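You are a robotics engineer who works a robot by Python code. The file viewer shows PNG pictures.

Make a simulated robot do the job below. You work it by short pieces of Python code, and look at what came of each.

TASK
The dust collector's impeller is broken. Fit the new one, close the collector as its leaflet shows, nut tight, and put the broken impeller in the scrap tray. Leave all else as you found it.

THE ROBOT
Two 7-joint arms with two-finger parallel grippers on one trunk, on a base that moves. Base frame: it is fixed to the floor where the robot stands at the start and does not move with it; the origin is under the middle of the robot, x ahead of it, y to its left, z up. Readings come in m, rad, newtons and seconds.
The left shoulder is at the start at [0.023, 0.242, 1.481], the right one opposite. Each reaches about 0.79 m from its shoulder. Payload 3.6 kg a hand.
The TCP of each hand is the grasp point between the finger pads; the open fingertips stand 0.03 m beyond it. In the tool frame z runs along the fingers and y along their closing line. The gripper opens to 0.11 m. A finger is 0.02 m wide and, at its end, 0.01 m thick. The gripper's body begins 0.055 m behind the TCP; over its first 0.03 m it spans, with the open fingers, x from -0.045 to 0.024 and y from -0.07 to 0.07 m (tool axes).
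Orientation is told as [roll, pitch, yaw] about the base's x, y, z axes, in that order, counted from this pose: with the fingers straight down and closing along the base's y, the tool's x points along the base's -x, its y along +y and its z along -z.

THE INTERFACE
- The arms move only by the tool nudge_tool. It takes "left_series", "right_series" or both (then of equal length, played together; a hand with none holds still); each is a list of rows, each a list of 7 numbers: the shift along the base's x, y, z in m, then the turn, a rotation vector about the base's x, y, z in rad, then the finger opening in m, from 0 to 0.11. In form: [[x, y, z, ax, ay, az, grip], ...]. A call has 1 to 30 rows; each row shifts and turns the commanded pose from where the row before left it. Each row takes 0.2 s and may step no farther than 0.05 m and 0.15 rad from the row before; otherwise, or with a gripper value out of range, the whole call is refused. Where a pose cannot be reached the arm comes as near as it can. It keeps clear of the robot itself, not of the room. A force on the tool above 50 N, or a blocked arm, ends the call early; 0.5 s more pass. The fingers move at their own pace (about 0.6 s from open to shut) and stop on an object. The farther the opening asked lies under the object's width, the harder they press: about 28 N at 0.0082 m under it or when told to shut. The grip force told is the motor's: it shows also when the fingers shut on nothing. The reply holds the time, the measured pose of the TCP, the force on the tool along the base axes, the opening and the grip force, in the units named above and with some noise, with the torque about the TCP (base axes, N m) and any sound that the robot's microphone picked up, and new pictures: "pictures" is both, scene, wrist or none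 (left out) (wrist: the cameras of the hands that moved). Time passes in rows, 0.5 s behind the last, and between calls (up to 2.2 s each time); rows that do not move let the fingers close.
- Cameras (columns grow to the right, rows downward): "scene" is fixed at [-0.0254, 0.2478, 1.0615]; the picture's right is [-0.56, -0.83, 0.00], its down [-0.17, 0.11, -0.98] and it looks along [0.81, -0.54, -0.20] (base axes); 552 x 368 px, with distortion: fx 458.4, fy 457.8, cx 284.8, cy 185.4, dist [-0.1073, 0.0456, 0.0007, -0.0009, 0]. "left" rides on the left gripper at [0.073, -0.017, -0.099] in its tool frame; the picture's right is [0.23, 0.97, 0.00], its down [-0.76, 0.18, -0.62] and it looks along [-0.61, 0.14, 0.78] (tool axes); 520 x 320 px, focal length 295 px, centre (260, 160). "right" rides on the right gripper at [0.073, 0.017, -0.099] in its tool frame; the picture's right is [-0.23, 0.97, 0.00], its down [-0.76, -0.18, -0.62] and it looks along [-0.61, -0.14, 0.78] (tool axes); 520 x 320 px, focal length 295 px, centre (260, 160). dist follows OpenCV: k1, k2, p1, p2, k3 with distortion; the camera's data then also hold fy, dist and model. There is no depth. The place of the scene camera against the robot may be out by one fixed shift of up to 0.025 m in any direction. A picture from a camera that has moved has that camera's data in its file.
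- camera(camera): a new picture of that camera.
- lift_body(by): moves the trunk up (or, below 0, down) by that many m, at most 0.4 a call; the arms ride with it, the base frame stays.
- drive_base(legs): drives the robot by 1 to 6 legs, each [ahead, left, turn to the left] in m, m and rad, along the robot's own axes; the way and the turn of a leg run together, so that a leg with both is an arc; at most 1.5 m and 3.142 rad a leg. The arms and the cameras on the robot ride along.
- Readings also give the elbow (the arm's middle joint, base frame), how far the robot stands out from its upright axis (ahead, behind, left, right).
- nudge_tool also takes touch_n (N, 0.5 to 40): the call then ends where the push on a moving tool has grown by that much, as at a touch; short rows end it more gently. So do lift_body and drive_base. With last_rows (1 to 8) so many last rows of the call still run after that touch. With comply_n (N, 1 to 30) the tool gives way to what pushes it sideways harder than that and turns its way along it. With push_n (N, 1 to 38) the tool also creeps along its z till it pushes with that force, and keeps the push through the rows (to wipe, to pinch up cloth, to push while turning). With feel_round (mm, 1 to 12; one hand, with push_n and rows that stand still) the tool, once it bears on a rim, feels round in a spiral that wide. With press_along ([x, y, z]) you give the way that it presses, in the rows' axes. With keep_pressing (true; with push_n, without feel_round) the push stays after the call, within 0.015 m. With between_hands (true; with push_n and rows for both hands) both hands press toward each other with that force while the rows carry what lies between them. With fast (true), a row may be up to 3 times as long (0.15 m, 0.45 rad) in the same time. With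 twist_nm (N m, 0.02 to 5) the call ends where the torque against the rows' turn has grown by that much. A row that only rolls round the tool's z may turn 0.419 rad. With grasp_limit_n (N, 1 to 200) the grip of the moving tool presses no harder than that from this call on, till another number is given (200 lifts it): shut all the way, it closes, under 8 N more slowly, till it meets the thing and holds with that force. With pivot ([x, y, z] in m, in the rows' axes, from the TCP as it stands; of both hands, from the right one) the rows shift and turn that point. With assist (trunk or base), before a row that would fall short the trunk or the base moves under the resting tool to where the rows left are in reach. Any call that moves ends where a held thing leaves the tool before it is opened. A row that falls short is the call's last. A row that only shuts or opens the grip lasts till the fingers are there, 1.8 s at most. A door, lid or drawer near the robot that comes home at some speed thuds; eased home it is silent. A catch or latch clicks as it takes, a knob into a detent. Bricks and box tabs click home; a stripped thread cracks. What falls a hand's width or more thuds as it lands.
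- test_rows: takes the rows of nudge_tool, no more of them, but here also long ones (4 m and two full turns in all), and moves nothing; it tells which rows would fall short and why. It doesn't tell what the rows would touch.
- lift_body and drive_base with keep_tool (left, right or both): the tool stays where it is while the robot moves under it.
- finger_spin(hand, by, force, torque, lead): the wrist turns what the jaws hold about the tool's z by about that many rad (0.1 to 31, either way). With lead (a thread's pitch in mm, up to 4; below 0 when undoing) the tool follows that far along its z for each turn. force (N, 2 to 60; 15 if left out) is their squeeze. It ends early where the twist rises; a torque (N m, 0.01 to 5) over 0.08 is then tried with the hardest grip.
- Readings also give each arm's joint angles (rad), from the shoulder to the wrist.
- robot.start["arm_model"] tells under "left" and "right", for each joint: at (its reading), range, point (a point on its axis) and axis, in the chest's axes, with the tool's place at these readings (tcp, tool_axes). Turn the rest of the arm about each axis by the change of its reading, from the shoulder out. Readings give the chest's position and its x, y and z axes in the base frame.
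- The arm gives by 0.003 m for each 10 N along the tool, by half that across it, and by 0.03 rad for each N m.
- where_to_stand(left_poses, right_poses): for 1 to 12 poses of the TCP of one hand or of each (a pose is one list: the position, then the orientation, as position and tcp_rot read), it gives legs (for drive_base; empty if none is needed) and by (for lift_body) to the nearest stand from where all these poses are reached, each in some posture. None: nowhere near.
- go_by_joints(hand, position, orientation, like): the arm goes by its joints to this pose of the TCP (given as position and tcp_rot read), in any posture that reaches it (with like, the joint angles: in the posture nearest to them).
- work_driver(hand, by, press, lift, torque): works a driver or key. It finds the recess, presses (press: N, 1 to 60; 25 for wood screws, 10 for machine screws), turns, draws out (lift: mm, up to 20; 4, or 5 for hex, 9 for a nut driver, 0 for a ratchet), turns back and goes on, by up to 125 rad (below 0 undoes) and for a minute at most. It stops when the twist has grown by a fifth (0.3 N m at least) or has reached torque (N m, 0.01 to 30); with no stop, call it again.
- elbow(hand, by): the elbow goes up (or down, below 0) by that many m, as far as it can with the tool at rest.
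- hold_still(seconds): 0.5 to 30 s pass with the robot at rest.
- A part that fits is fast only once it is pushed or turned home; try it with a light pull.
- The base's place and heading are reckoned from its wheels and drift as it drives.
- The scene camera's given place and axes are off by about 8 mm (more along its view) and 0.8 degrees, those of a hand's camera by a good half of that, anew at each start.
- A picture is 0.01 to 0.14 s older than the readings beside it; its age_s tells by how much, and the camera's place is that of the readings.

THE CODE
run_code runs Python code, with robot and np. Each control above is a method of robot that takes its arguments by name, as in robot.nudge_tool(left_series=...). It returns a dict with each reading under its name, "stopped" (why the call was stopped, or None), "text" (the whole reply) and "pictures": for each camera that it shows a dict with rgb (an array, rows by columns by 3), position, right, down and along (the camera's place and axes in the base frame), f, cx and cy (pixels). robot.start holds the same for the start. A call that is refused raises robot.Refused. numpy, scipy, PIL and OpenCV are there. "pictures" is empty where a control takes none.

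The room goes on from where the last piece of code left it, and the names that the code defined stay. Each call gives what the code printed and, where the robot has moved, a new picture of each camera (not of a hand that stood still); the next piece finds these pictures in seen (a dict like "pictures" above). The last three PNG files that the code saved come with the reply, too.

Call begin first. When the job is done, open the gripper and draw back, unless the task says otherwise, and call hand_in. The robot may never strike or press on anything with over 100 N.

Request:
begin()

```text
The code runs in /workdir/runs/start0.
t: 0.0
left_position: [0.3448, 0.053, 1.0164]
left_tcp_rot: [0.0, 0.0, 0.0]
left_force: [-0.7, -0.6, 0.2]
left_ft_torque: [0.05, 0.01, 0.0]
left_grip_width: 0.1099
left_finger_force: 0.2
left_joint angles: [0.183, -0.056, -0.564, 1.588, 0.827, -2.204, 1.354]
left_elbow: [0.0955, 0.2086, 1.1815]
right_position: [0.3979, -0.3048, 0.9956]
right_tcp_rot: [-0.001, -0.001, 0.001]
right_force: [0.3, 0.7, 0.1]
right_ft_torque: [0.0, -0.01, 0.01]
right_grip_width: 0.1104
right_finger_force: 0.0
right_joint angles: [0.227, -0.077, 0.29, 1.494, 2.304, 2.075, 2.154]
right_elbow: [0.1177, -0.2257, 1.184]
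trunk travel left (down, up): [-0.594, 0.169]
robot x, y, heading: [0.0011, 0.0017, -0.004]
stands out: [0.456, 0.27, 0.302, 0.374]
chest position: [0.0034, -0.0007, 1.4812]
chest axes: [[1.0, 0.0, -0.008], [0.0, 1.0, 0.0001], [0.008, -0.0001, 1.0]]
at 0 s; pictures: scene, right, left
```

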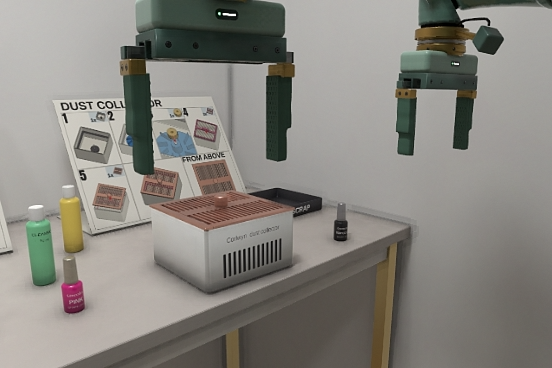

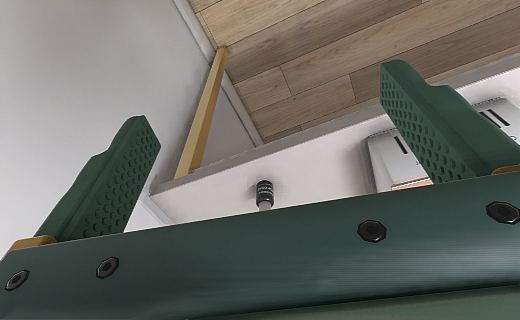

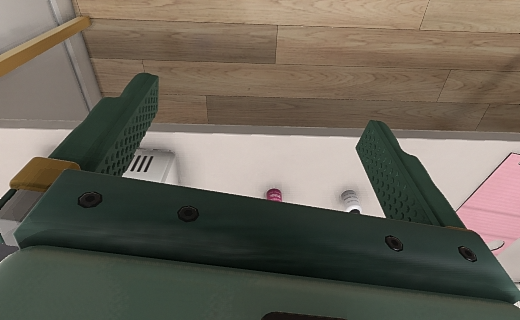

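```python
from PIL import Image
import cv2, os
print(os.getcwd())
s=robot.start
print(s.keys())
print(s['text'][:3000])
for k,v in s['pictures'].items():
    print(k,{a:(b if a!='rgb' else b.shape) for a,b in v.items()})
print(s['arm_model'])
def up(img,box=None,sc=3,name='a.png'):
    im=Image.fromarray(img)
    if box: im=im.crop(box)
    im=im.resize((int(im.width*sc),int(im.height*sc)),Image.LANCZOS); im.save(name)
up(s['pictures']['scene']['rgb'],(40,80,260,250),5,'a.png')
up(s['pictures']['scene']['rgb'],None,2.5,'b.png')
```

```text
/workdir/runs/start0
dict_keys(['stopped', 'text', 't', 'left_position', 'left_tcp_rot', 'left_force', 'left_ft_torque', 'left_grip_width', 'left_finger_force', 'left_joint angles', 'left_elbow', 'right_position', 'right_tcp_rot', 'right_force', 'right_ft_torque', 'right_grip_width', 'right_finger_force', 'right_joint angles', 'right_elbow', 'trunk travel left (down, up)', 'robot x, y, heading', 'stands out', 'chest position', 'chest axes', 'pictures', 'arm_model'])
t: 0.0
left_position: [0.3448, 0.053, 1.0164]
left_tcp_rot: [0.0, 0.0, 0.0]
left_force: [-0.7, -0.6, 0.2]
left_ft_torque: [0.05, 0.01, 0.0]
left_grip_width: 0.1099
left_finger_force: 0.2
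left_joint angles: [0.183, -0.056, -0.564, 1.588, 0.827, -2.204, 1.354]
left_elbow: [0.0955, 0.2086, 1.1815]
right_position: [0.3979, -0.3048, 0.9956]
right_tcp_rot: [-0.001, -0.001, 0.001]
right_force: [0.3, 0.7, 0.1]
right_ft_torque: [0.0, -0.01, 0.01]
right_grip_width: 0.1104
right_finger_force: 0.0
right_joint angles: [0.227, -0.077, 0.29, 1.494, 2.304, 2.075, 2.154]
right_elbow: [0.1177, -0.2257, 1.184]
trunk travel left (down, up): [-0.594, 0.169]
robot x, y, heading: [0.0011, 0.0017, -0.004]
stands out: [0.456, 0.27, 0.302, 0.374]
chest position: [0.0034, -0.0007, 1.4812]
chest axes: [[1.0, 0.0, -0.008], [0.0, 1.0, 0.0001], [0.008, -0.0001, 1.0]]
scene {'position': array([-0.0254,  0.2478,  1.0615]), 'right': array([-0.5558, -0.8313,  0.    ]), 'down': array([-0.1675,  0.112 , -0.9795]), 'along': array([ 0.8142, -0.5444, -0.2015]), 'f': 458.4, 'cx': 284.8, 'cy': 185.4, 'fy': 457.8, 'dist': array([-0.1073,  0.0456,  0.0007, -0.0009,  0.    ]), 'model': 'radial', 'age_s': 0.087, 'rgb': (368, 552, 3)}
right {'position': array([ 0.3234, -0.2874,  1.0964]), 'right': array([2.281e-01, 9.736e-01, 3.000e-04]), 'down': array([ 0.7615, -0.1786,  0.6231]), 'along': array([ 0.6067, -0.1419, -0.7821]), 'f': 295.1, 'cx': 260.0, 'cy': 160.0, 'age_s': 0.102, 'rgb': (320, 520, 3)}
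left {'position': array([0.2711, 0.0376, 1.1159]), 'right': array([-2.279e-01,  9.737e-01,  5.000e-04]), 'down': array([0.7618, 0.1779, 0.623 ]), 'along': array([ 0.6064,  0.1423, -0.7822]), 'f': 295.1, 'cx': 260.0, 'cy': 160.0, 'age_s': 0.103, 'rgb': (320, 520, 3)}
{'left': {'at': [0.18309, -0.05533, -0.56444, 1.58825, 0.82764, -2.20435, 1.35403], 'range': [[-1.15192, 2.96706], [-0.40143, 2.56563], [-2.56563, 2.56563], [0.03491, 2.51327], [-2.86234, 2.86234], [-2.86234, 2.86234], [-3.00197, 3.00197]], 'point': [[0.0196, 0.1738, 0.0002], [0.0196, 0.2418, 0.0002], [0.0366, 0.2366, -0.0917], [0.1004, 0.209, -0.3007], [0.1819, 0.1579, -0.3108], [0.3429, 0.0535, -0.2716], [0.3433, 0.0535, -0.3266]], 'axis': [[0.0, -1.0, 0.0001], [0.9832, 0.0, 0.1823], [-0.182, 0.0554, 0.9817], [-0.5345, -0.8436, -0.0515], [-0.822, 0.5331, -0.2003], [-0.8496, -0.1864, 0.4934], [-0.0079, 0.0, 1.0]], 'slides': [False, False, False, False, False, False, False], 'tcp': [0.3444, 0.0535, -0.4616], 'tool_axes': [[-1.0, -0.0001, -0.0079], [-0.0001, 1.0, 0.0], [0.0079, 0.0, -1.0]]}, 'right': {'at': [0.22672, -0.07592, 0.29042, 1.49487, 2.30436, 2.07555, 2.15374], 'range': [[-1.15192, 2.96706], [-0.40143, 2.56563], [-2.56563, 2.56563], [0.03491, 2.51327], [-2.86234, 2.86234], [-2.86234, 2.86234], [-3.00197, 3.00197]], 'point': [[0.0196, -0.1736, 0.0003], [0.0196, -0.2416, 0.0003], [0.0406, -0.2345, -0.0907], [0.117, -0.2263, -0.2972], [0.2092, -0.2491, -0.3148], [0.3958, -0.3038, -0.2912], [0.3962, -0.3038, -0.3462]], 'axis': [[0.0, -1.0, 0.0001], [-0.9743, 0.0, -0.2251], [0.2244, 0.0758, -0.9715], [-0.2627, -0.9554, -0.1352], [0.9528, -0.279, 0.1202], [0.7269, 0.477, -0.494], [0.0082, 0.0003, -1.0]], 'slides': [False, False, False, False, False, False, False], 'tcp': [0.3974, -0.3037, -0.4812], 'tool_axes':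 [[-1.0, -0.0003, -0.0082], [-0.0002, 1.0, 0.0003], [0.0082, 0.0003, -1.0]]}}
at 0 s; pictures: a.png, b.png
```

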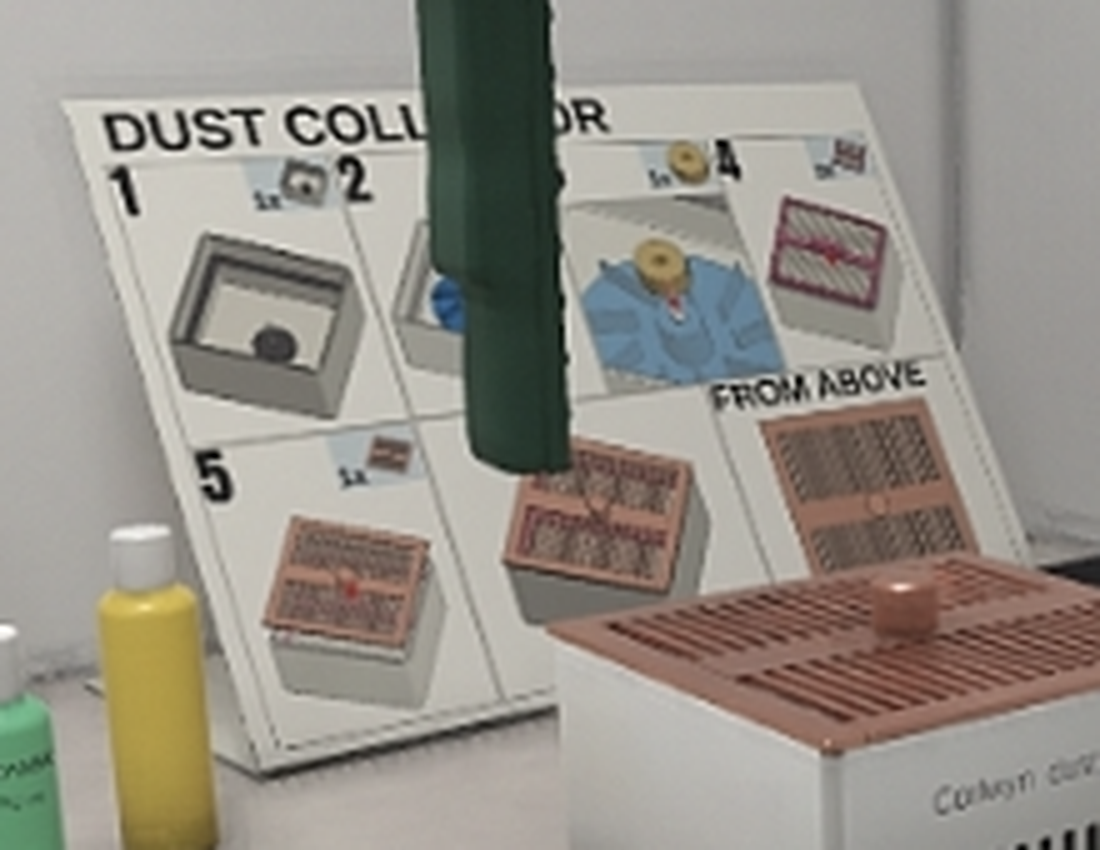

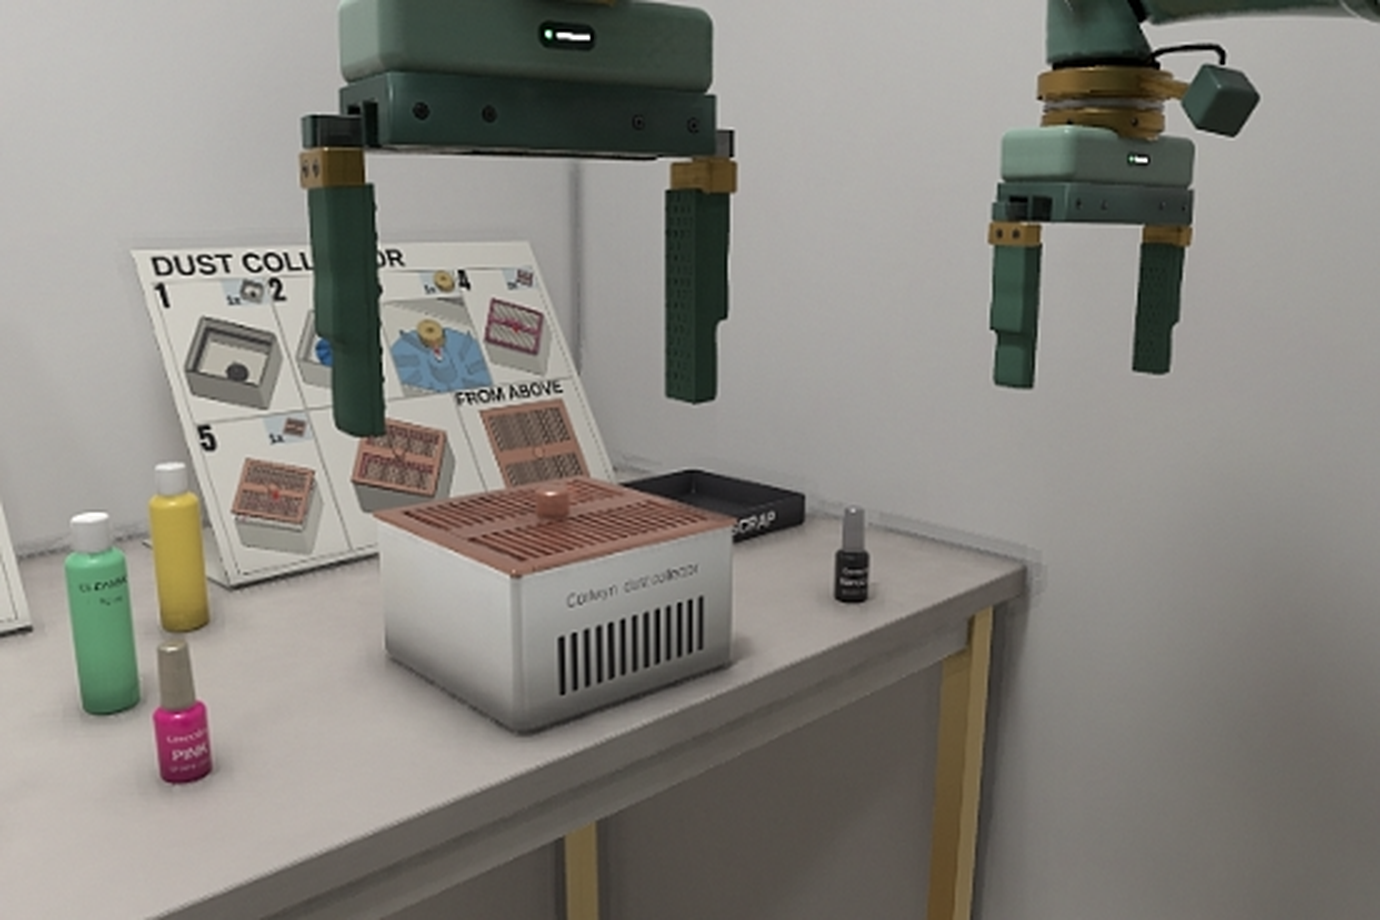

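```python
from scipy.spatial.transform import Rotation as Rot
R0=np.diag([-1.,1,-1])
def rpy2R(r): return Rot.from_euler('xyz',r).as_matrix()@R0
def R2rpy(R): return Rot.from_matrix(R@R0.T).as_euler('xyz')
def ray(c,u,v):
    if 'dist' in c and c.get('dist') is not None:
        K=np.array([[c['f'],0,c['cx']],[0,c.get('fy',c['f']),c['cy']],[0,0,1]])
        x,y=cv2.undistortPoints(np.array([[[u,v]]],float),K,np.array(c['dist']))[0,0]
    else:
        x=(u-c['cx'])/c['f']; y=(v-c['cy'])/c['f']
    d=np.array(c['along'])+x*np.array(c['right'])+y*np.array(c['down'])
    return np.array(c['position']),d/np.linalg.norm(d)
def proj(c,P):
    P=np.atleast_2d(P)-np.array(c['position'])
    q=np.stack([P@c['right'],P@c['down'],P@c['along']],1)
    K=np.array([[c['f'],0,c['cx']],[0,c.get('fy',c['f']),c['cy']],[0,0,1]])
    d=np.array(c['dist']) if c.get('dist') is not None else np.zeros(5)
    return cv2.projectPoints(q,np.zeros(3),np.zeros(3),K,d)[0][:,0]
def onz(c,u,v,z):
    o,d=ray(c,u,v); return o+d*(z-o[2])/d[2]
def tri(*obs):
    A=np.zeros((3,3));b=np.zeros(3);rs=[]
    for c,u,v in obs:
        o,d=ray(c,u,v);M=np.eye(3)-np.outer(d,d);A+=M;b+=M@o;rs.append((o,M))
    P=np.linalg.solve(A,b)
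    return P,[round(float(np.linalg.norm(M@(P-o))),4) for o,M in rs]
np.set_printoptions(precision=4,suppress=True,linewidth=150)
S0=s['pictures']['scene'];L0=s['pictures']['left'];Rr0=s['pictures']['right']
print('pink',tri((S0,74,300),(L0,274,193)))
print('black',tri((S0,340,232),(Rr0,264,190)))
print('corner',tri((S0,410,227),(Rr0,149,194)))
for z in [0.75,0.78,0.8]:
  print(z,[onz(S0,u,v,z) for u,v in [(209,293),(293,265),(154,262),(410,227),(92,234),(42,284),(321,210)]])
```

```text
pink (array([0.62  , 0.1563, 0.7664]), [0.0177, 0.0177])
black (array([ 0.6459, -0.3482,  0.7743]), [0.0123, 0.0123])
corner (array([ 0.6189, -0.5304,  0.7642]), [0.011, 0.011])
0.75 [array([ 0.5977, -0.0248,  0.75  ]), array([ 0.623 , -0.2038,  0.75  ]), array([0.7775, 0.0053, 0.75  ]), array([ 0.6651, -0.5686,  0.75  ]), array([1.0229, 0.0691, 0.75  ]), array([0.7782, 0.199 , 0.75  ]), array([ 0.9075, -0.4925,  0.75  ])]
0.78 [array([0.5376, 0.0015, 0.78  ]), array([ 0.5606, -0.1603,  0.78  ]), array([0.7002, 0.0286, 0.78  ]), array([ 0.5986, -0.4899,  0.78  ]), array([0.922 , 0.0863, 0.78  ]), array([0.7008, 0.2037, 0.78  ]), array([ 0.8177, -0.4212,  0.78  ])]
0.8 [array([0.4976, 0.019 , 0.8   ]), array([ 0.5189, -0.1313,  0.8   ]), array([0.6486, 0.0442, 0.8   ]), array([ 0.5542, -0.4375,  0.8   ]), array([0.8547, 0.0978, 0.8   ]), array([0.6492, 0.2068, 0.8   ]), array([ 0.7578, -0.3737,  0.8   ])]
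at 0 s; pictures: none, as the robot has not moved
```

```python
last={'r':s}
grip={'left':0.11,'right':0.11}
def upd(r):
    last['r']=r; return r
def pose(h):
    r=last['r']; return np.array(r[h+'_position']),rpy2R(r[h+'_tcp_rot'])
def brief(r,hs=('left','right')):
    print('t',r['t'],'stopped',r['stopped'])
    for h in hs:
        print(' ',h,r[h+'_position'],r[h+'_tcp_rot'],'F',r[h+'_force'],'T',r[h+'_ft_torque'],'w',r[h+'_grip_width'],r[h+'_finger_force'])
    for l in r['text'].split('\n'):
        k=l.split(':')[0]
        if not (k.startswith(('left_','right_','trunk travel','robot x','stands out','chest')) or k=='t'): print('  >',l)
def mkrows(h,p=None,R=None,g=None,step=0.04,astep=0.12,n=None):
    p0,Rc=pose(h)
    d=np.zeros(3) if p is None else np.array(p,float)-p0
    if R is not None and np.shape(R)==(3,): R=rpy2R(R)
    w=np.zeros(3) if R is None else Rot.from_matrix(R@Rc.T).as_rotvec()
    if g is not None: grip[h]=g
    m=max(1,int(np.ceil(np.linalg.norm(d)/step)),int(np.ceil(np.linalg.norm(w)/astep)))
    if n: m=max(m,n)
    return [list(map(float,[*(d/m),*(w/m),grip[h]])) for _ in range(m)]
def mv(h,p=None,R=None,g=None,step=0.04,astep=0.12,hold=0,quiet=False,**kw):
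    rows=mkrows(h,p,R,g,step,astep)+[[0,0,0,0,0,0,grip[h]]]*hold
    while rows:
        r=upd(robot.nudge_tool(**{h+'_series':rows[:30]},**kw)); rows=rows[30:]
        if r['stopped']: break
    if not quiet: brief(r,(h,))
    return r
def rel(h,d=(0,0,0),w=(0,0,0),g=None,n=None,step=0.04,hold=0,quiet=False,**kw):
    d=np.array(d,float);w=np.array(w,float)
    if g is not None: grip[h]=g
    m=n or max(1,int(np.ceil(np.linalg.norm(d)/step)),int(np.ceil(np.linalg.norm(w)/0.12)))
    rows=[list(map(float,[*(d/m),*(w/m),grip[h]]))]*m+[[0,0,0,0,0,0,grip[h]]]*hold
    r=upd(robot.nudge_tool(**{h+'_series':rows},**kw))
    if not quiet: brief(r,(h,))
    return r
def mv2(pl,Rl,pr,Rr,**kw):
    a=mkrows('left',pl,Rl);b=mkrows('right',pr,Rr);n=max(len(a),len(b))
    a=mkrows('left',pl,Rl,n=n);b=mkrows('right',pr,Rr,n=n)
    r=upd(robot.nudge_tool(left_series=a,right_series=b,**kw));brief(r);return r
def cam(h):
    r=robot.camera(camera=h); return r['pictures'][h]
def show(c,name='a.png',box=None,sc=2.5,rot=False):
    im=Image.fromarray(c['rgb'])
    if box: im=im.crop(box)
    im=im.resize((int(im.width*sc),int(im.height*sc)),Image.BICUBIC)
    if rot: im=im.rotate(180)
    im.save(name)
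r=mv2([0.48,0.25,1.2],[0,0,0],[0.48,-0.2,1.2],[0,0,0])
L1=cam('left');R1=cam('right');S1=cam('scene')
show(L1,'a.png',rot=True);show(R1,'b.png',rot=True);show(S1,'c.png',(40,80,260,250),5)
```

```text
t 3.6 stopped None
  left [0.4785, 0.2492, 1.2016] [0.0, 0.0, 0.0] F [0.2, 1.2, 0.5] T [-0.03, 0.0, -0.04] w 0.1099 0.0
  right [0.4795, -0.1966, 1.2019] [-0.001, -0.001, 0.001] F [0.1, 0.5, 0.9] T [0.0, -0.01, 0.0] w 0.1104 0.0
  > left joints allow a turn about the tool's z of: [4.712, -1.571]
  > right joints allow a turn about the tool's z of: [0.524, -5.585]
at 4 s; pictures: scene, right, left, a.png, b.png, c.png
```

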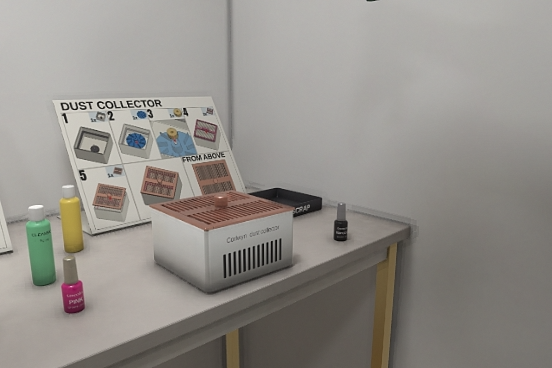

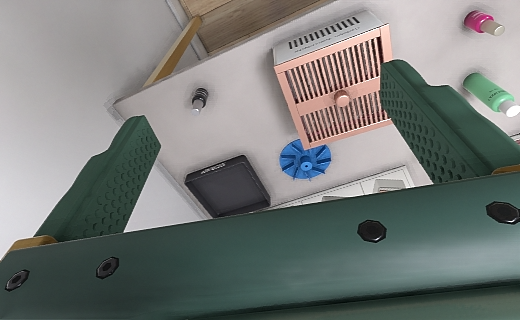

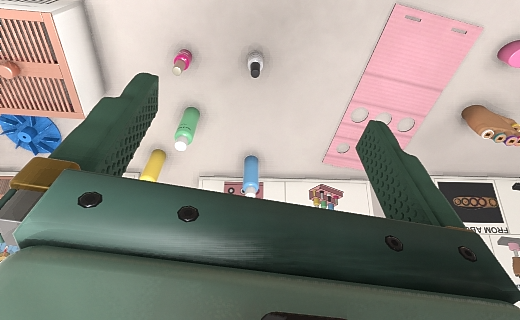

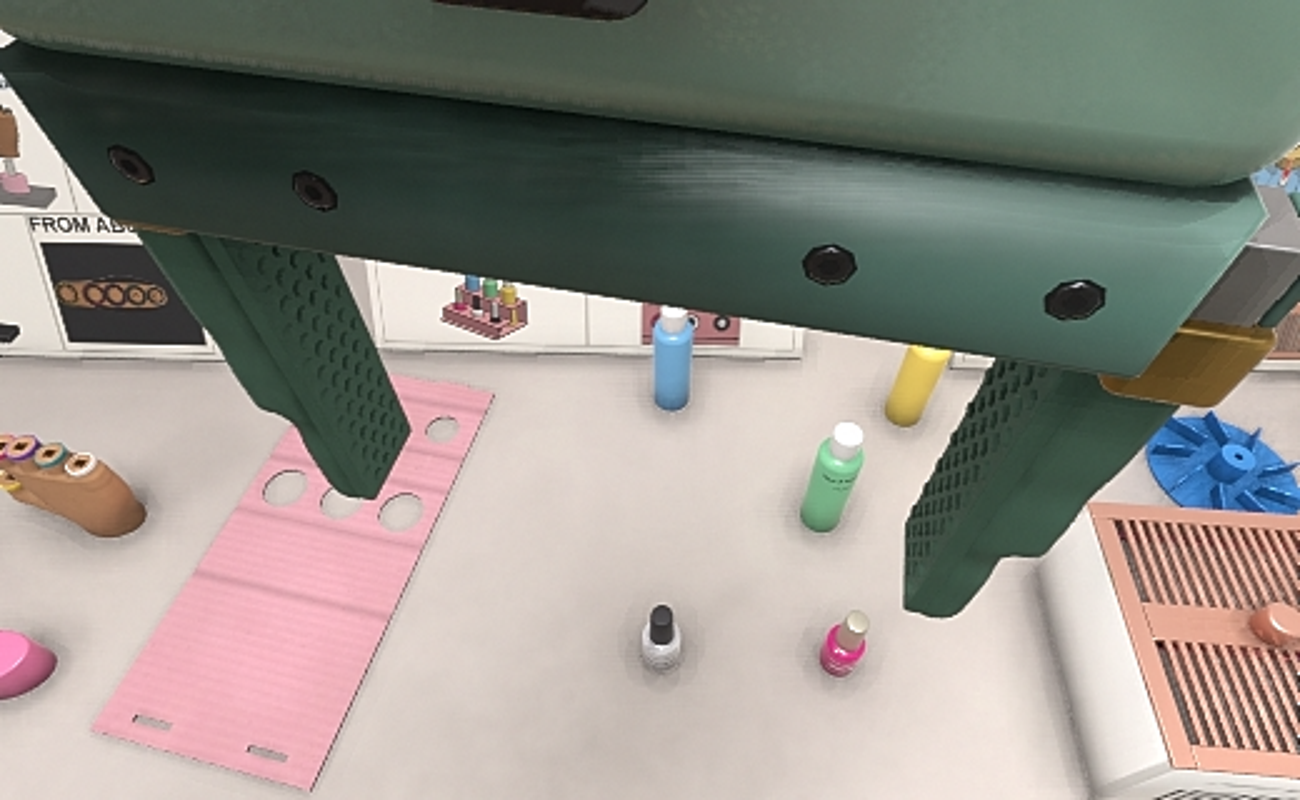

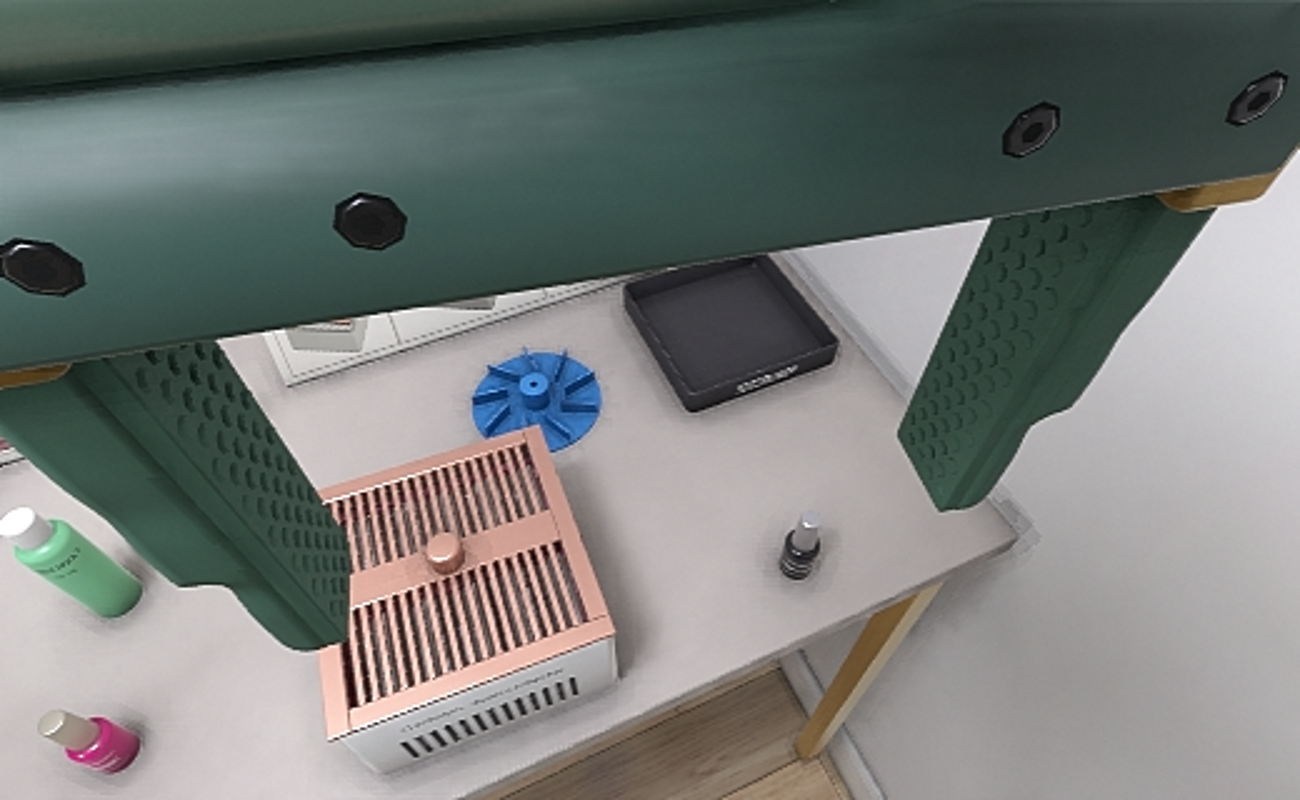

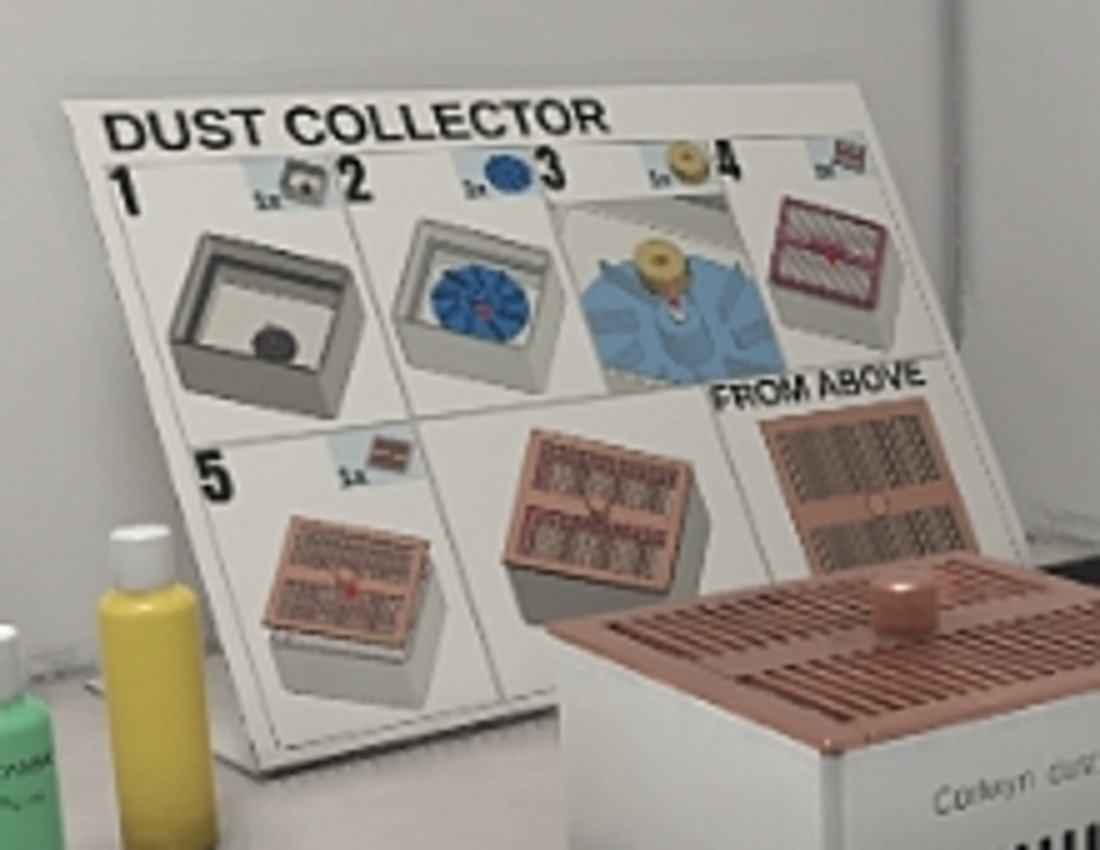

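```python
def uvr(x,y,sc=2.5): return (520-x/sc-0.5,320-y/sc-0.5)   # from rotated, scaled view
print('knob',tri((L1,*uvr(1282,622)),(R1,*uvr(443,550))))
print('newhub',tri((L1,*uvr(1238,456)),(R1,*uvr(534,384))))
print('lid FL',tri((L1,*uvr(1174,765)),(R1,*uvr(328,739))))
print('pink cap',tri((L1,*uvr(856,622)),(R1,*uvr(52,722))))
print('green cap',tri((L1,*uvr(848,434)),(R1,*uvr(14,521))))
print('black cap',tri((Rr0,264.5,206),(R1,*uvr(810,520))))
print('corner',tri((Rr0,149,194),(R1,*uvr(1018,538))))
for z in [0.75,0.76]:
    print(z,'tray',[onz(R1,*uvr(*p),z) for p in [(690,411),(836,360)]],'edge',[onz(R1,*uvr(*p),z) for p in [(460,797),(1018,538)]],'leaf',[onz(R1,*uvr(*p),z) for p in [(288,386),(600,292)]])
    print('black',onz(R1,*uvr(797,566),z),'pink',onz(L1,*uvr(842,660),z),'green',onz(L1,*uvr(822,517),z),'yellow',onz(L1,*uvr(903,415),z),'white',onz(L1,*uvr(661,657),z),'blue',onz(L1,*uvr(672,398),z))
print(robot.where_to_stand(right_poses=[[0.66,-0.12,0.8,0,0,0],[0.85,-0.22,0.79,0,0,0],[0.85,-0.42,0.8,0,0,0],[0.66,-0.12,1.0,0,0,0]]))
```

```text
knob (array([ 0.6553, -0.0996,  0.8666]), [0.0039, 0.0039])
newhub (array([ 0.8596, -0.1752,  0.7755]), [0.0042, 0.0042])
lid FL (array([ 0.5584, -0.0271,  0.8555]), [0.0053, 0.0053])
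pink cap (array([0.6122, 0.1431, 0.8332]), [0.0039, 0.0039])
green cap (array([0.7279, 0.1654, 0.8817]), [0.0016, 0.0016])
black cap (array([ 0.6518, -0.3617,  0.7912]), [0.0054, 0.0054])
corner (array([ 0.6178, -0.543 ,  0.7527]), [0.0002, 0.0002])
0.75 tray [array([ 0.8094, -0.314 ,  0.75  ]), array([ 0.8382, -0.4725,  0.75  ])] edge [array([ 0.5302, -0.0792,  0.75  ]), array([ 0.6189, -0.5445,  0.75  ])] leaf [array([0.9277, 0.0573, 0.75  ]), array([ 0.9881, -0.2618,  0.75  ])]
black [ 0.6369 -0.357   0.75  ] pink [0.6225 0.1355 0.75  ] green [0.7403 0.1602 0.75  ] yellow [0.8665 0.0958 0.75  ] white [0.5941 0.2667 0.75  ] blue [0.8372 0.3104 0.75  ]
0.76 tray [array([ 0.8021, -0.3116,  0.76  ]), array([ 0.8303, -0.4672,  0.76  ])] edge [array([ 0.5279, -0.081 ,  0.76  ]), array([ 0.615 , -0.5379,  0.76  ])] leaf [array([0.9183, 0.053 , 0.76  ]), array([ 0.9775, -0.2603,  0.76  ])]
black [ 0.6327 -0.3537  0.76  ] pink [0.6185 0.1372 0.76  ] green [0.7342 0.1615 0.76  ] yellow [0.8581 0.0983 0.76  ] white [0.5906 0.2661 0.76  ] blue [0.8294 0.3089 0.76  ]
{'stopped': None, 'text': 'legs: [[0.225, -0.075, 0.0]]\nby: -0.5', 'legs': [[0.225, -0.075, 0.0]], 'by': -0.5, 'pictures': {}}
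at 4 s; pictures: scene
```

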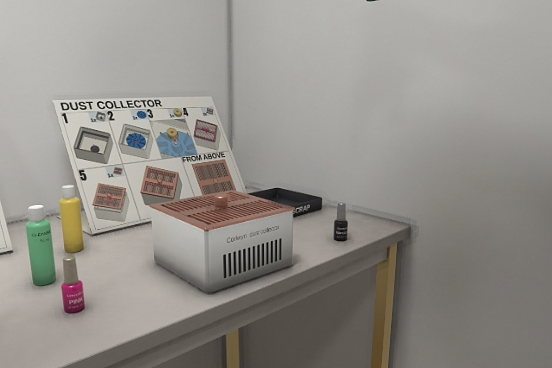

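```python
print(last['r']['text'])
r=upd(robot.lift_body(by=-0.2,keep_tool='both'));print(r['text'])
```

```text
t: 3.6
left_position: [0.4785, 0.2492, 1.2016]
left_tcp_rot: [0.0, 0.0, 0.0]
left_force: [0.2, 1.2, 0.5]
left_ft_torque: [-0.03, 0.0, -0.04]
left_grip_width: 0.1099
left_finger_force: 0.0
left_joint angles: [0.997, 0.681, -0.984, 1.58, 1.887, -2.18, 1.491]
left_elbow: [0.2481, 0.4213, 1.3533]
right_position: [0.4795, -0.1966, 1.2019]
right_tcp_rot: [-0.001, -0.001, 0.001]
right_force: [0.1, 0.5, 0.9]
right_ft_torque: [0.0, -0.01, 0.0]
right_grip_width: 0.1104
right_finger_force: 0.0
right_joint angles: [0.752, 0.312, -0.522, 1.569, 2.48, 2.88, 2.396]
right_elbow: [0.2473, -0.3236, 1.2798]
left joints allow a turn about the tool's z of: [4.712, -1.571]
right joints allow a turn about the tool's z of: [0.524, -5.585]
trunk travel left (down, up): [-0.594, 0.169]
robot x, y, heading: [0.0011, 0.0017, -0.004]
stands out: [0.538, 0.27, 0.497, 0.396]
chest position: [0.0039, -0.0003, 1.4804]
chest axes: [[1.0, 0.0, -0.0082], [0.0, 1.0, 0.0], [0.0082, 0.0, 1.0]]
t: 5.2
left_position: [0.4785, 0.2492, 1.2019]
left_tcp_rot: [0.0, 0.0, 0.0]
left_force: [-0.2, -0.3, -0.4]
left_ft_torque: [0.02, 0.0, -0.03]
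left_grip_width: 0.1099
left_finger_force: 0.0
left_joint angles: [1.152, 0.721, -1.03, 1.637, 2.093, -2.299, 1.627]
left_elbow: [0.2608, 0.4278, 1.3297]
right_position: [0.4791, -0.1963, 1.2023]
right_tcp_rot: [-0.001, -0.001, 0.001]
right_force: [0.6, 0.6, -0.1]
right_ft_torque: [0.0, -0.01, 0.0]
right_grip_width: 0.1104
right_finger_force: 0.1
right_joint angles: [0.967, 0.456, -0.719, 1.628, 2.813, 2.866, 2.615]
right_elbow: [0.2738, -0.3606, 1.2719]
right hand out of reach, approached as far as the arm can: row 1
trunk travel left (down, up): [-0.532, 0.231]
robot x, y, heading: [0.0011, 0.0017, -0.004]
stands out: [0.535, 0.27, 0.507, 0.439]
chest position: [0.0065, -0.0005, 1.4217]
chest axes: [[0.9998, 0.0, -0.0184], [0.0, 1.0, -0.0001], [0.0184, 0.0001, 0.9998]]
at 5 s; pictures: scene
```

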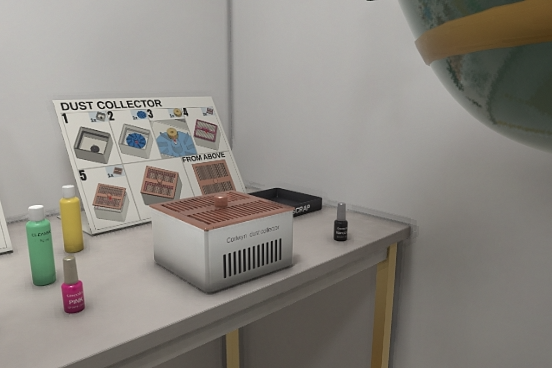

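```python
r=mv2([0.42,0.2,1.08],[0,0,-1.5],[0.42,-0.25,1.08],[0,0,0])
r=mv('left',[0.42,0.05,1.08],[0,0,-3.1])
L2=cam('left');show(L2,'a.png')
print(r['text'])
```

```text
t 8.3 stopped None
  left [0.4198, 0.1985, 1.078] [-0.002, -0.003, -1.5] F [-0.6, 0.1, 0.2] T [0.02, 0.02, 0.01] w 0.1099 0.1
  right [0.4198, -0.2493, 1.0803] [0.001, -0.001, 0.001] F [-0.4, -0.3, -0.2] T [-0.02, 0.0, -0.02] w 0.1104 0.1
  > left joints allow a turn about the tool's z of: [3.316, -2.793]
  > right joints allow a turn about the tool's z of: [0.698, -5.585]
t 11.6 stopped None
  left [0.42, 0.0504, 1.0808] [0.003, 0.003, -3.099] F [1.3, -0.4, 0.2] T [0.04, 0.0, 0.02] w 0.1099 0.1
  > left joints allow a turn about the tool's z of: [1.745, -4.189]
t: 11.6
left_position: [0.42, 0.0504, 1.0808]
left_tcp_rot: [0.003, 0.003, -3.099]
left_force: [1.3, -0.4, 0.2]
left_ft_torque: [0.04, 0.0, 0.02]
left_grip_width: 0.1099
left_finger_force: 0.1
left_joint angles: [0.754, 0.18, -0.92, 1.6, 1.634, -2.426, -1.187]
left_elbow: [0.2494, 0.2753, 1.1999]
right_position: [0.42, -0.249, 1.0805]
right_tcp_rot: [-0.001, -0.001, 0.001]
right_force: [-0.9, -0.1, -0.3]
right_ft_torque: [0.01, 0.01, 0.01]
right_grip_width: 0.1104
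right_finger_force: 0.2
right_joint angles: [0.457, 0.438, -0.389, 1.798, 2.608, 2.691, 2.496]
right_elbow: [0.171, -0.3629, 1.1722]
left joints allow a turn about the tool's z of: [1.745, -4.189]
trunk travel left (down, up): [-0.532, 0.231]
robot x, y, heading: [0.0011, 0.0017, -0.004]
stands out: [0.52, 0.27, 0.345, 0.436]
chest position: [0.0077, -0.0004, 1.4185]
chest axes: [[0.9998, 0.0, -0.0191], [0.0, 1.0, -0.0002], [0.0191, 0.0002, 0.9998]]
at 12 s; pictures: scene, right, left, a.png
```

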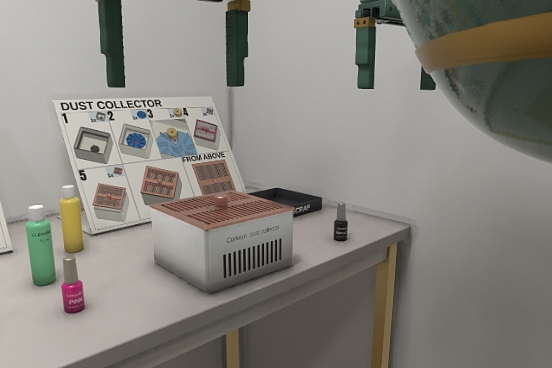

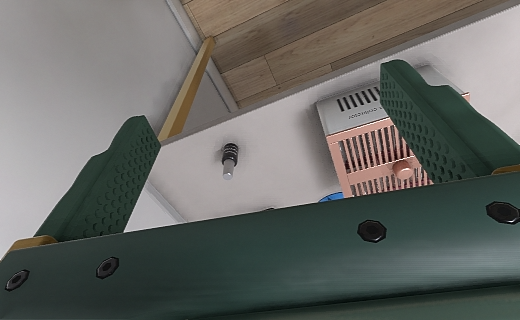

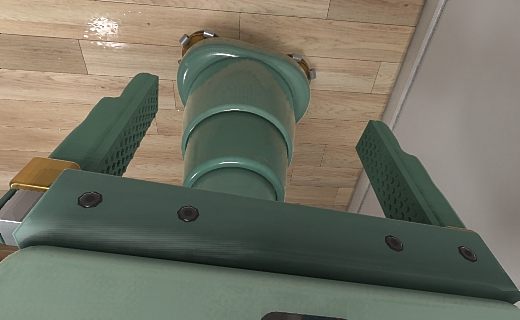

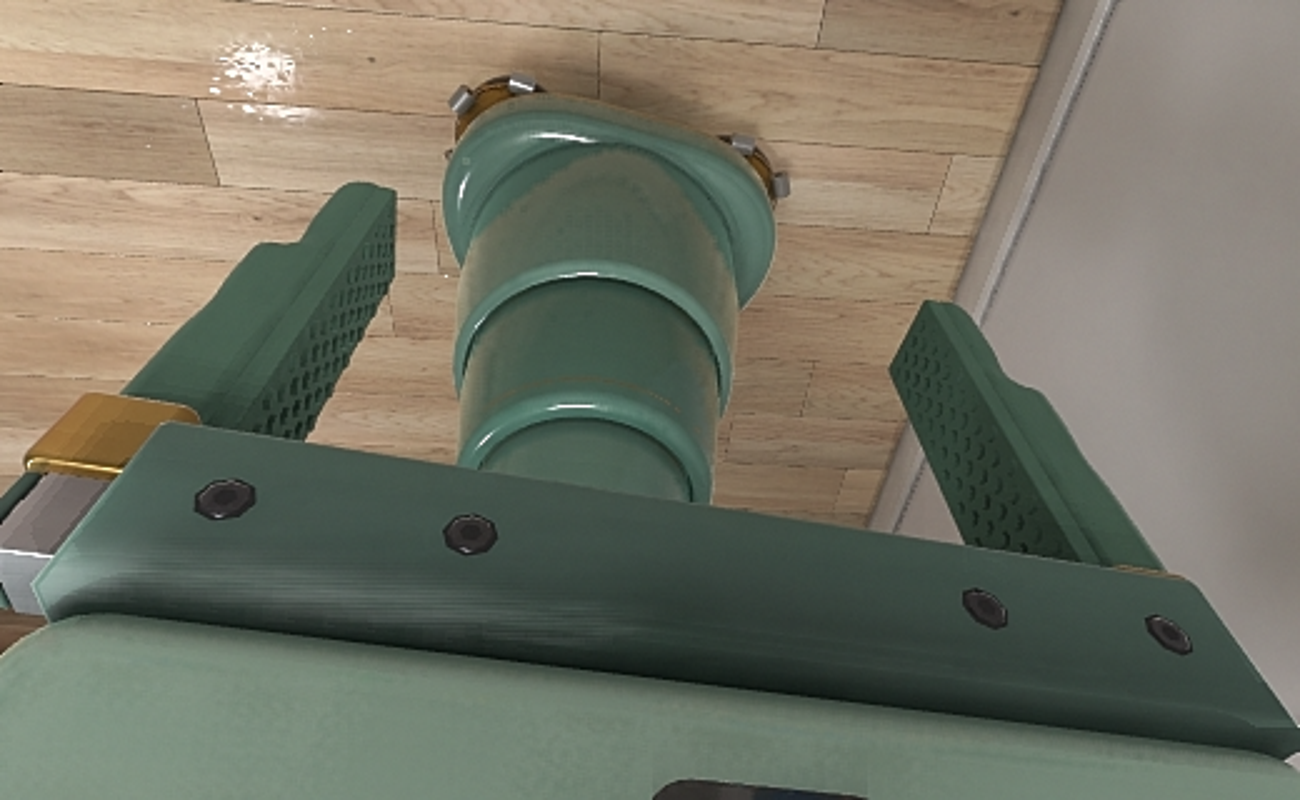

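```python
for u,v in [(182,147),(293,158),(184,186),(285,190),(177,80),(310,95)]:
    o,d=ray(L2,u,v);t=-(o[:2]@d[:2])/(d[:2]@d[:2]);P=o+t*d;print(P,np.linalg.norm(P[:2]))
print(onz(L2,208,30,0.06),onz(L2,316,74,0.06))
for ps in ([[0.86,-0.175,0.79,0,0,0.19],[0.86,-0.175,0.95,0,0,0.19],[0.655,-0.1,0.8,0,0,0.19],[0.655,-0.1,1.0,0,0,0.19]],
           [[0.86,-0.175,0.79,0,0,0.19],[0.87,-0.39,0.8,0,0,0.19],[0.655,-0.1,0.8,0,0,0.19],[0.655,-0.1,1.0,0,0,0.19]]):
    print(robot.where_to_stand(right_poses=ps)['text'])
    print(robot.where_to_stand(right_poses=ps,left_poses=[[0.655,-0.08,0.8,0,0,0.19],[0.65,0.35,0.8,0,0,0.19]])['text'])
```

```text
[0.0203 0.14   0.5742] 0.14144981174999963
[ 0.0685 -0.1385  0.5845] 0.1544901996067401
[0.0087 0.1099 0.6965] 0.11021660340499652
[ 0.0488 -0.1156  0.6879] 0.12549647049132864
[0.0703 0.2118 0.3177] 0.22320873485290618
[ 0.1435 -0.1909  0.3446] 0.2388858659029706
[0.1635 0.166  0.06  ] [ 0.1147 -0.27    0.06  ]
legs: [[0.3, 0.075, 0.0]]
by: -0.3
legs: [[0.3, 0.0, 0.0]]
by: -0.3
legs: [[0.225, -0.075, 0.0]]
by: -0.5
legs: [[0.225, -0.075, 0.0]]
by: -0.5
at 12 s; pictures: scene
```

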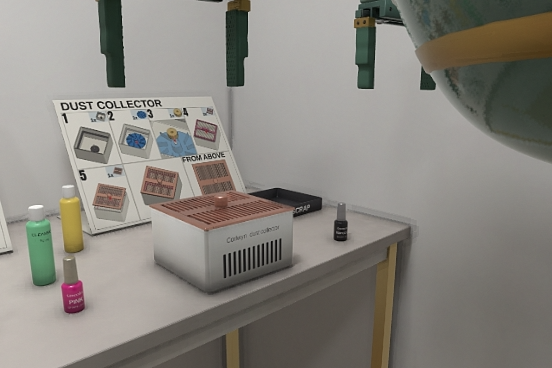

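```python
r=mv('left',[0.40,0.2,1.08],[0,0,-1.5],quiet=True)
r=mv2([0.38,0.2,1.08],[0,0,0],[0.38,-0.22,1.06],[0,0,0])
r=upd(robot.drive_base(legs=[[0,0,0.19],[0.235,-0.10,0]]));print(r['text'])
```

```text
t 18.7 stopped None
  left [0.3802, 0.201, 1.0798] [0.001, 0.002, -0.005] F [-0.6, 0.0, 0.2] T [0.02, 0.02, 0.0] w 0.1099 0.0
  right [0.3801, -0.2222, 1.0583] [-0.001, -0.001, 0.001] F [0.8, 0.0, -0.1] T [-0.02, 0.02, -0.03] w 0.1104 0.2
  > left joints allow a turn about the tool's z of: [4.887, -1.222]
  > right joints allow a turn about the tool's z of: [0.698, -5.76]
t: 22.9
left_position: [0.59, 0.2139, 1.0796]
left_tcp_rot: [0.002, 0.001, 0.185]
left_force: [0.5, -0.1, 0.6]
left_ft_torque: [-0.02, 0.02, -0.03]
left_grip_width: 0.1099
left_finger_force: 0.0
left_joint angles: [0.703, 0.702, -0.946, 1.951, 1.737, -2.196, 1.747]
left_elbow: [0.3727, 0.4006, 1.2315]
right_position: [0.6682, -0.2023, 1.0576]
right_tcp_rot: [0.0, 0.001, 0.19]
right_force: [1.1, -0.2, -0.6]
right_ft_torque: [0.01, -0.02, -0.01]
right_grip_width: 0.1104
right_finger_force: 0.0
right_joint angles: [0.326, 0.403, -0.408, 1.927, 2.534, 2.697, 2.555]
right_elbow: [0.4583, -0.3744, 1.1487]
trunk travel left (down, up): [-0.532, 0.231]
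robot x, y, heading: [0.2533, -0.0556, 0.189]
stands out: [0.436, 0.32, 0.499, 0.424]
chest position: [0.2613, -0.0536, 1.4176]
chest axes: [[0.9817, 0.1892, -0.0195], [-0.1893, 0.9819, 0.0002], [0.0192, 0.0035, 0.9998]]
at 23 s; pictures: scene, right, left
```

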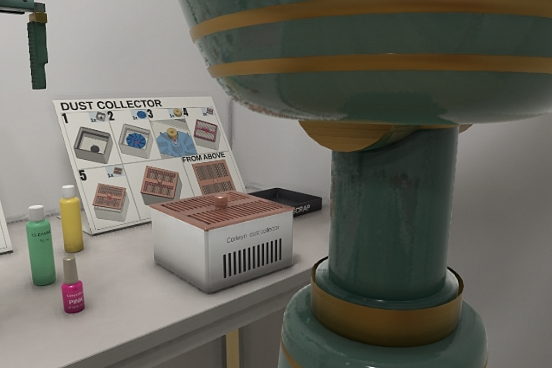

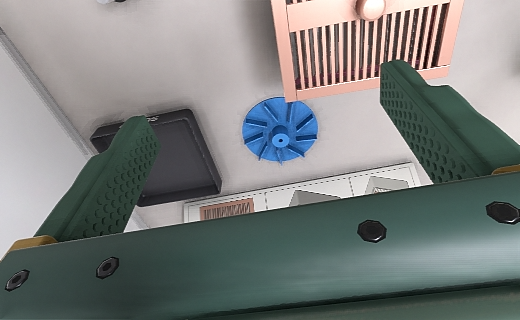

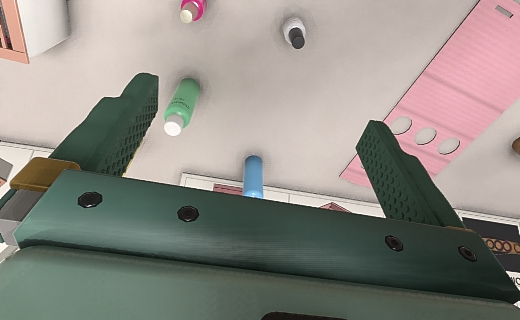

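```python
YT=0.19
U=np.array([np.cos(YT),np.sin(YT),0]);V=np.array([-np.sin(YT),np.cos(YT),0]);Z=np.array([0,0,1.])
def uvz(u,v,z): return u*U+v*V+z*Z
def touv(P): return np.array([P@U,P@V,P[2]])
R2=seen['right'];L3=seen['left']
r=mv('right',uvz(0.72,-0.26,1.06),[0,-0.6,YT])
A=cam('right');show(A,'a.png',(60,0,460,230),3.5,rot=True)
r=mv('right',uvz(0.78,-0.17,1.02),[0,-0.7,YT])
B=cam('right');show(B,'b.png',(60,0,460,230),3.5,rot=True)
```

```text
t 24.5 stopped None
  right [0.7551, -0.1196, 1.0603] [0.001, -0.599, 0.187] F [0.3, -0.5, 0.0] T [0.0, 0.0, 0.0] w 0.1104 0.0
  > right joints allow a turn about the tool's z of: [0.0, -6.283]
t 25.3 stopped None
  right [0.7777, -0.0649, 1.0375] [-0.001, -0.654, 0.191] F [0.0, 0.3, -0.2] T [0.0, -0.01, 0.01] w 0.1104 0.0
  > right hand out of reach, approached as far as the arm can: row 2 (row 2: the arm would meet the robot's body; short by 0.014 m and 0.017 rad)
  > right joints allow a turn about the tool's z of: [0.0, -6.283]
at 25 s; pictures: scene, right, a.png, b.png
```

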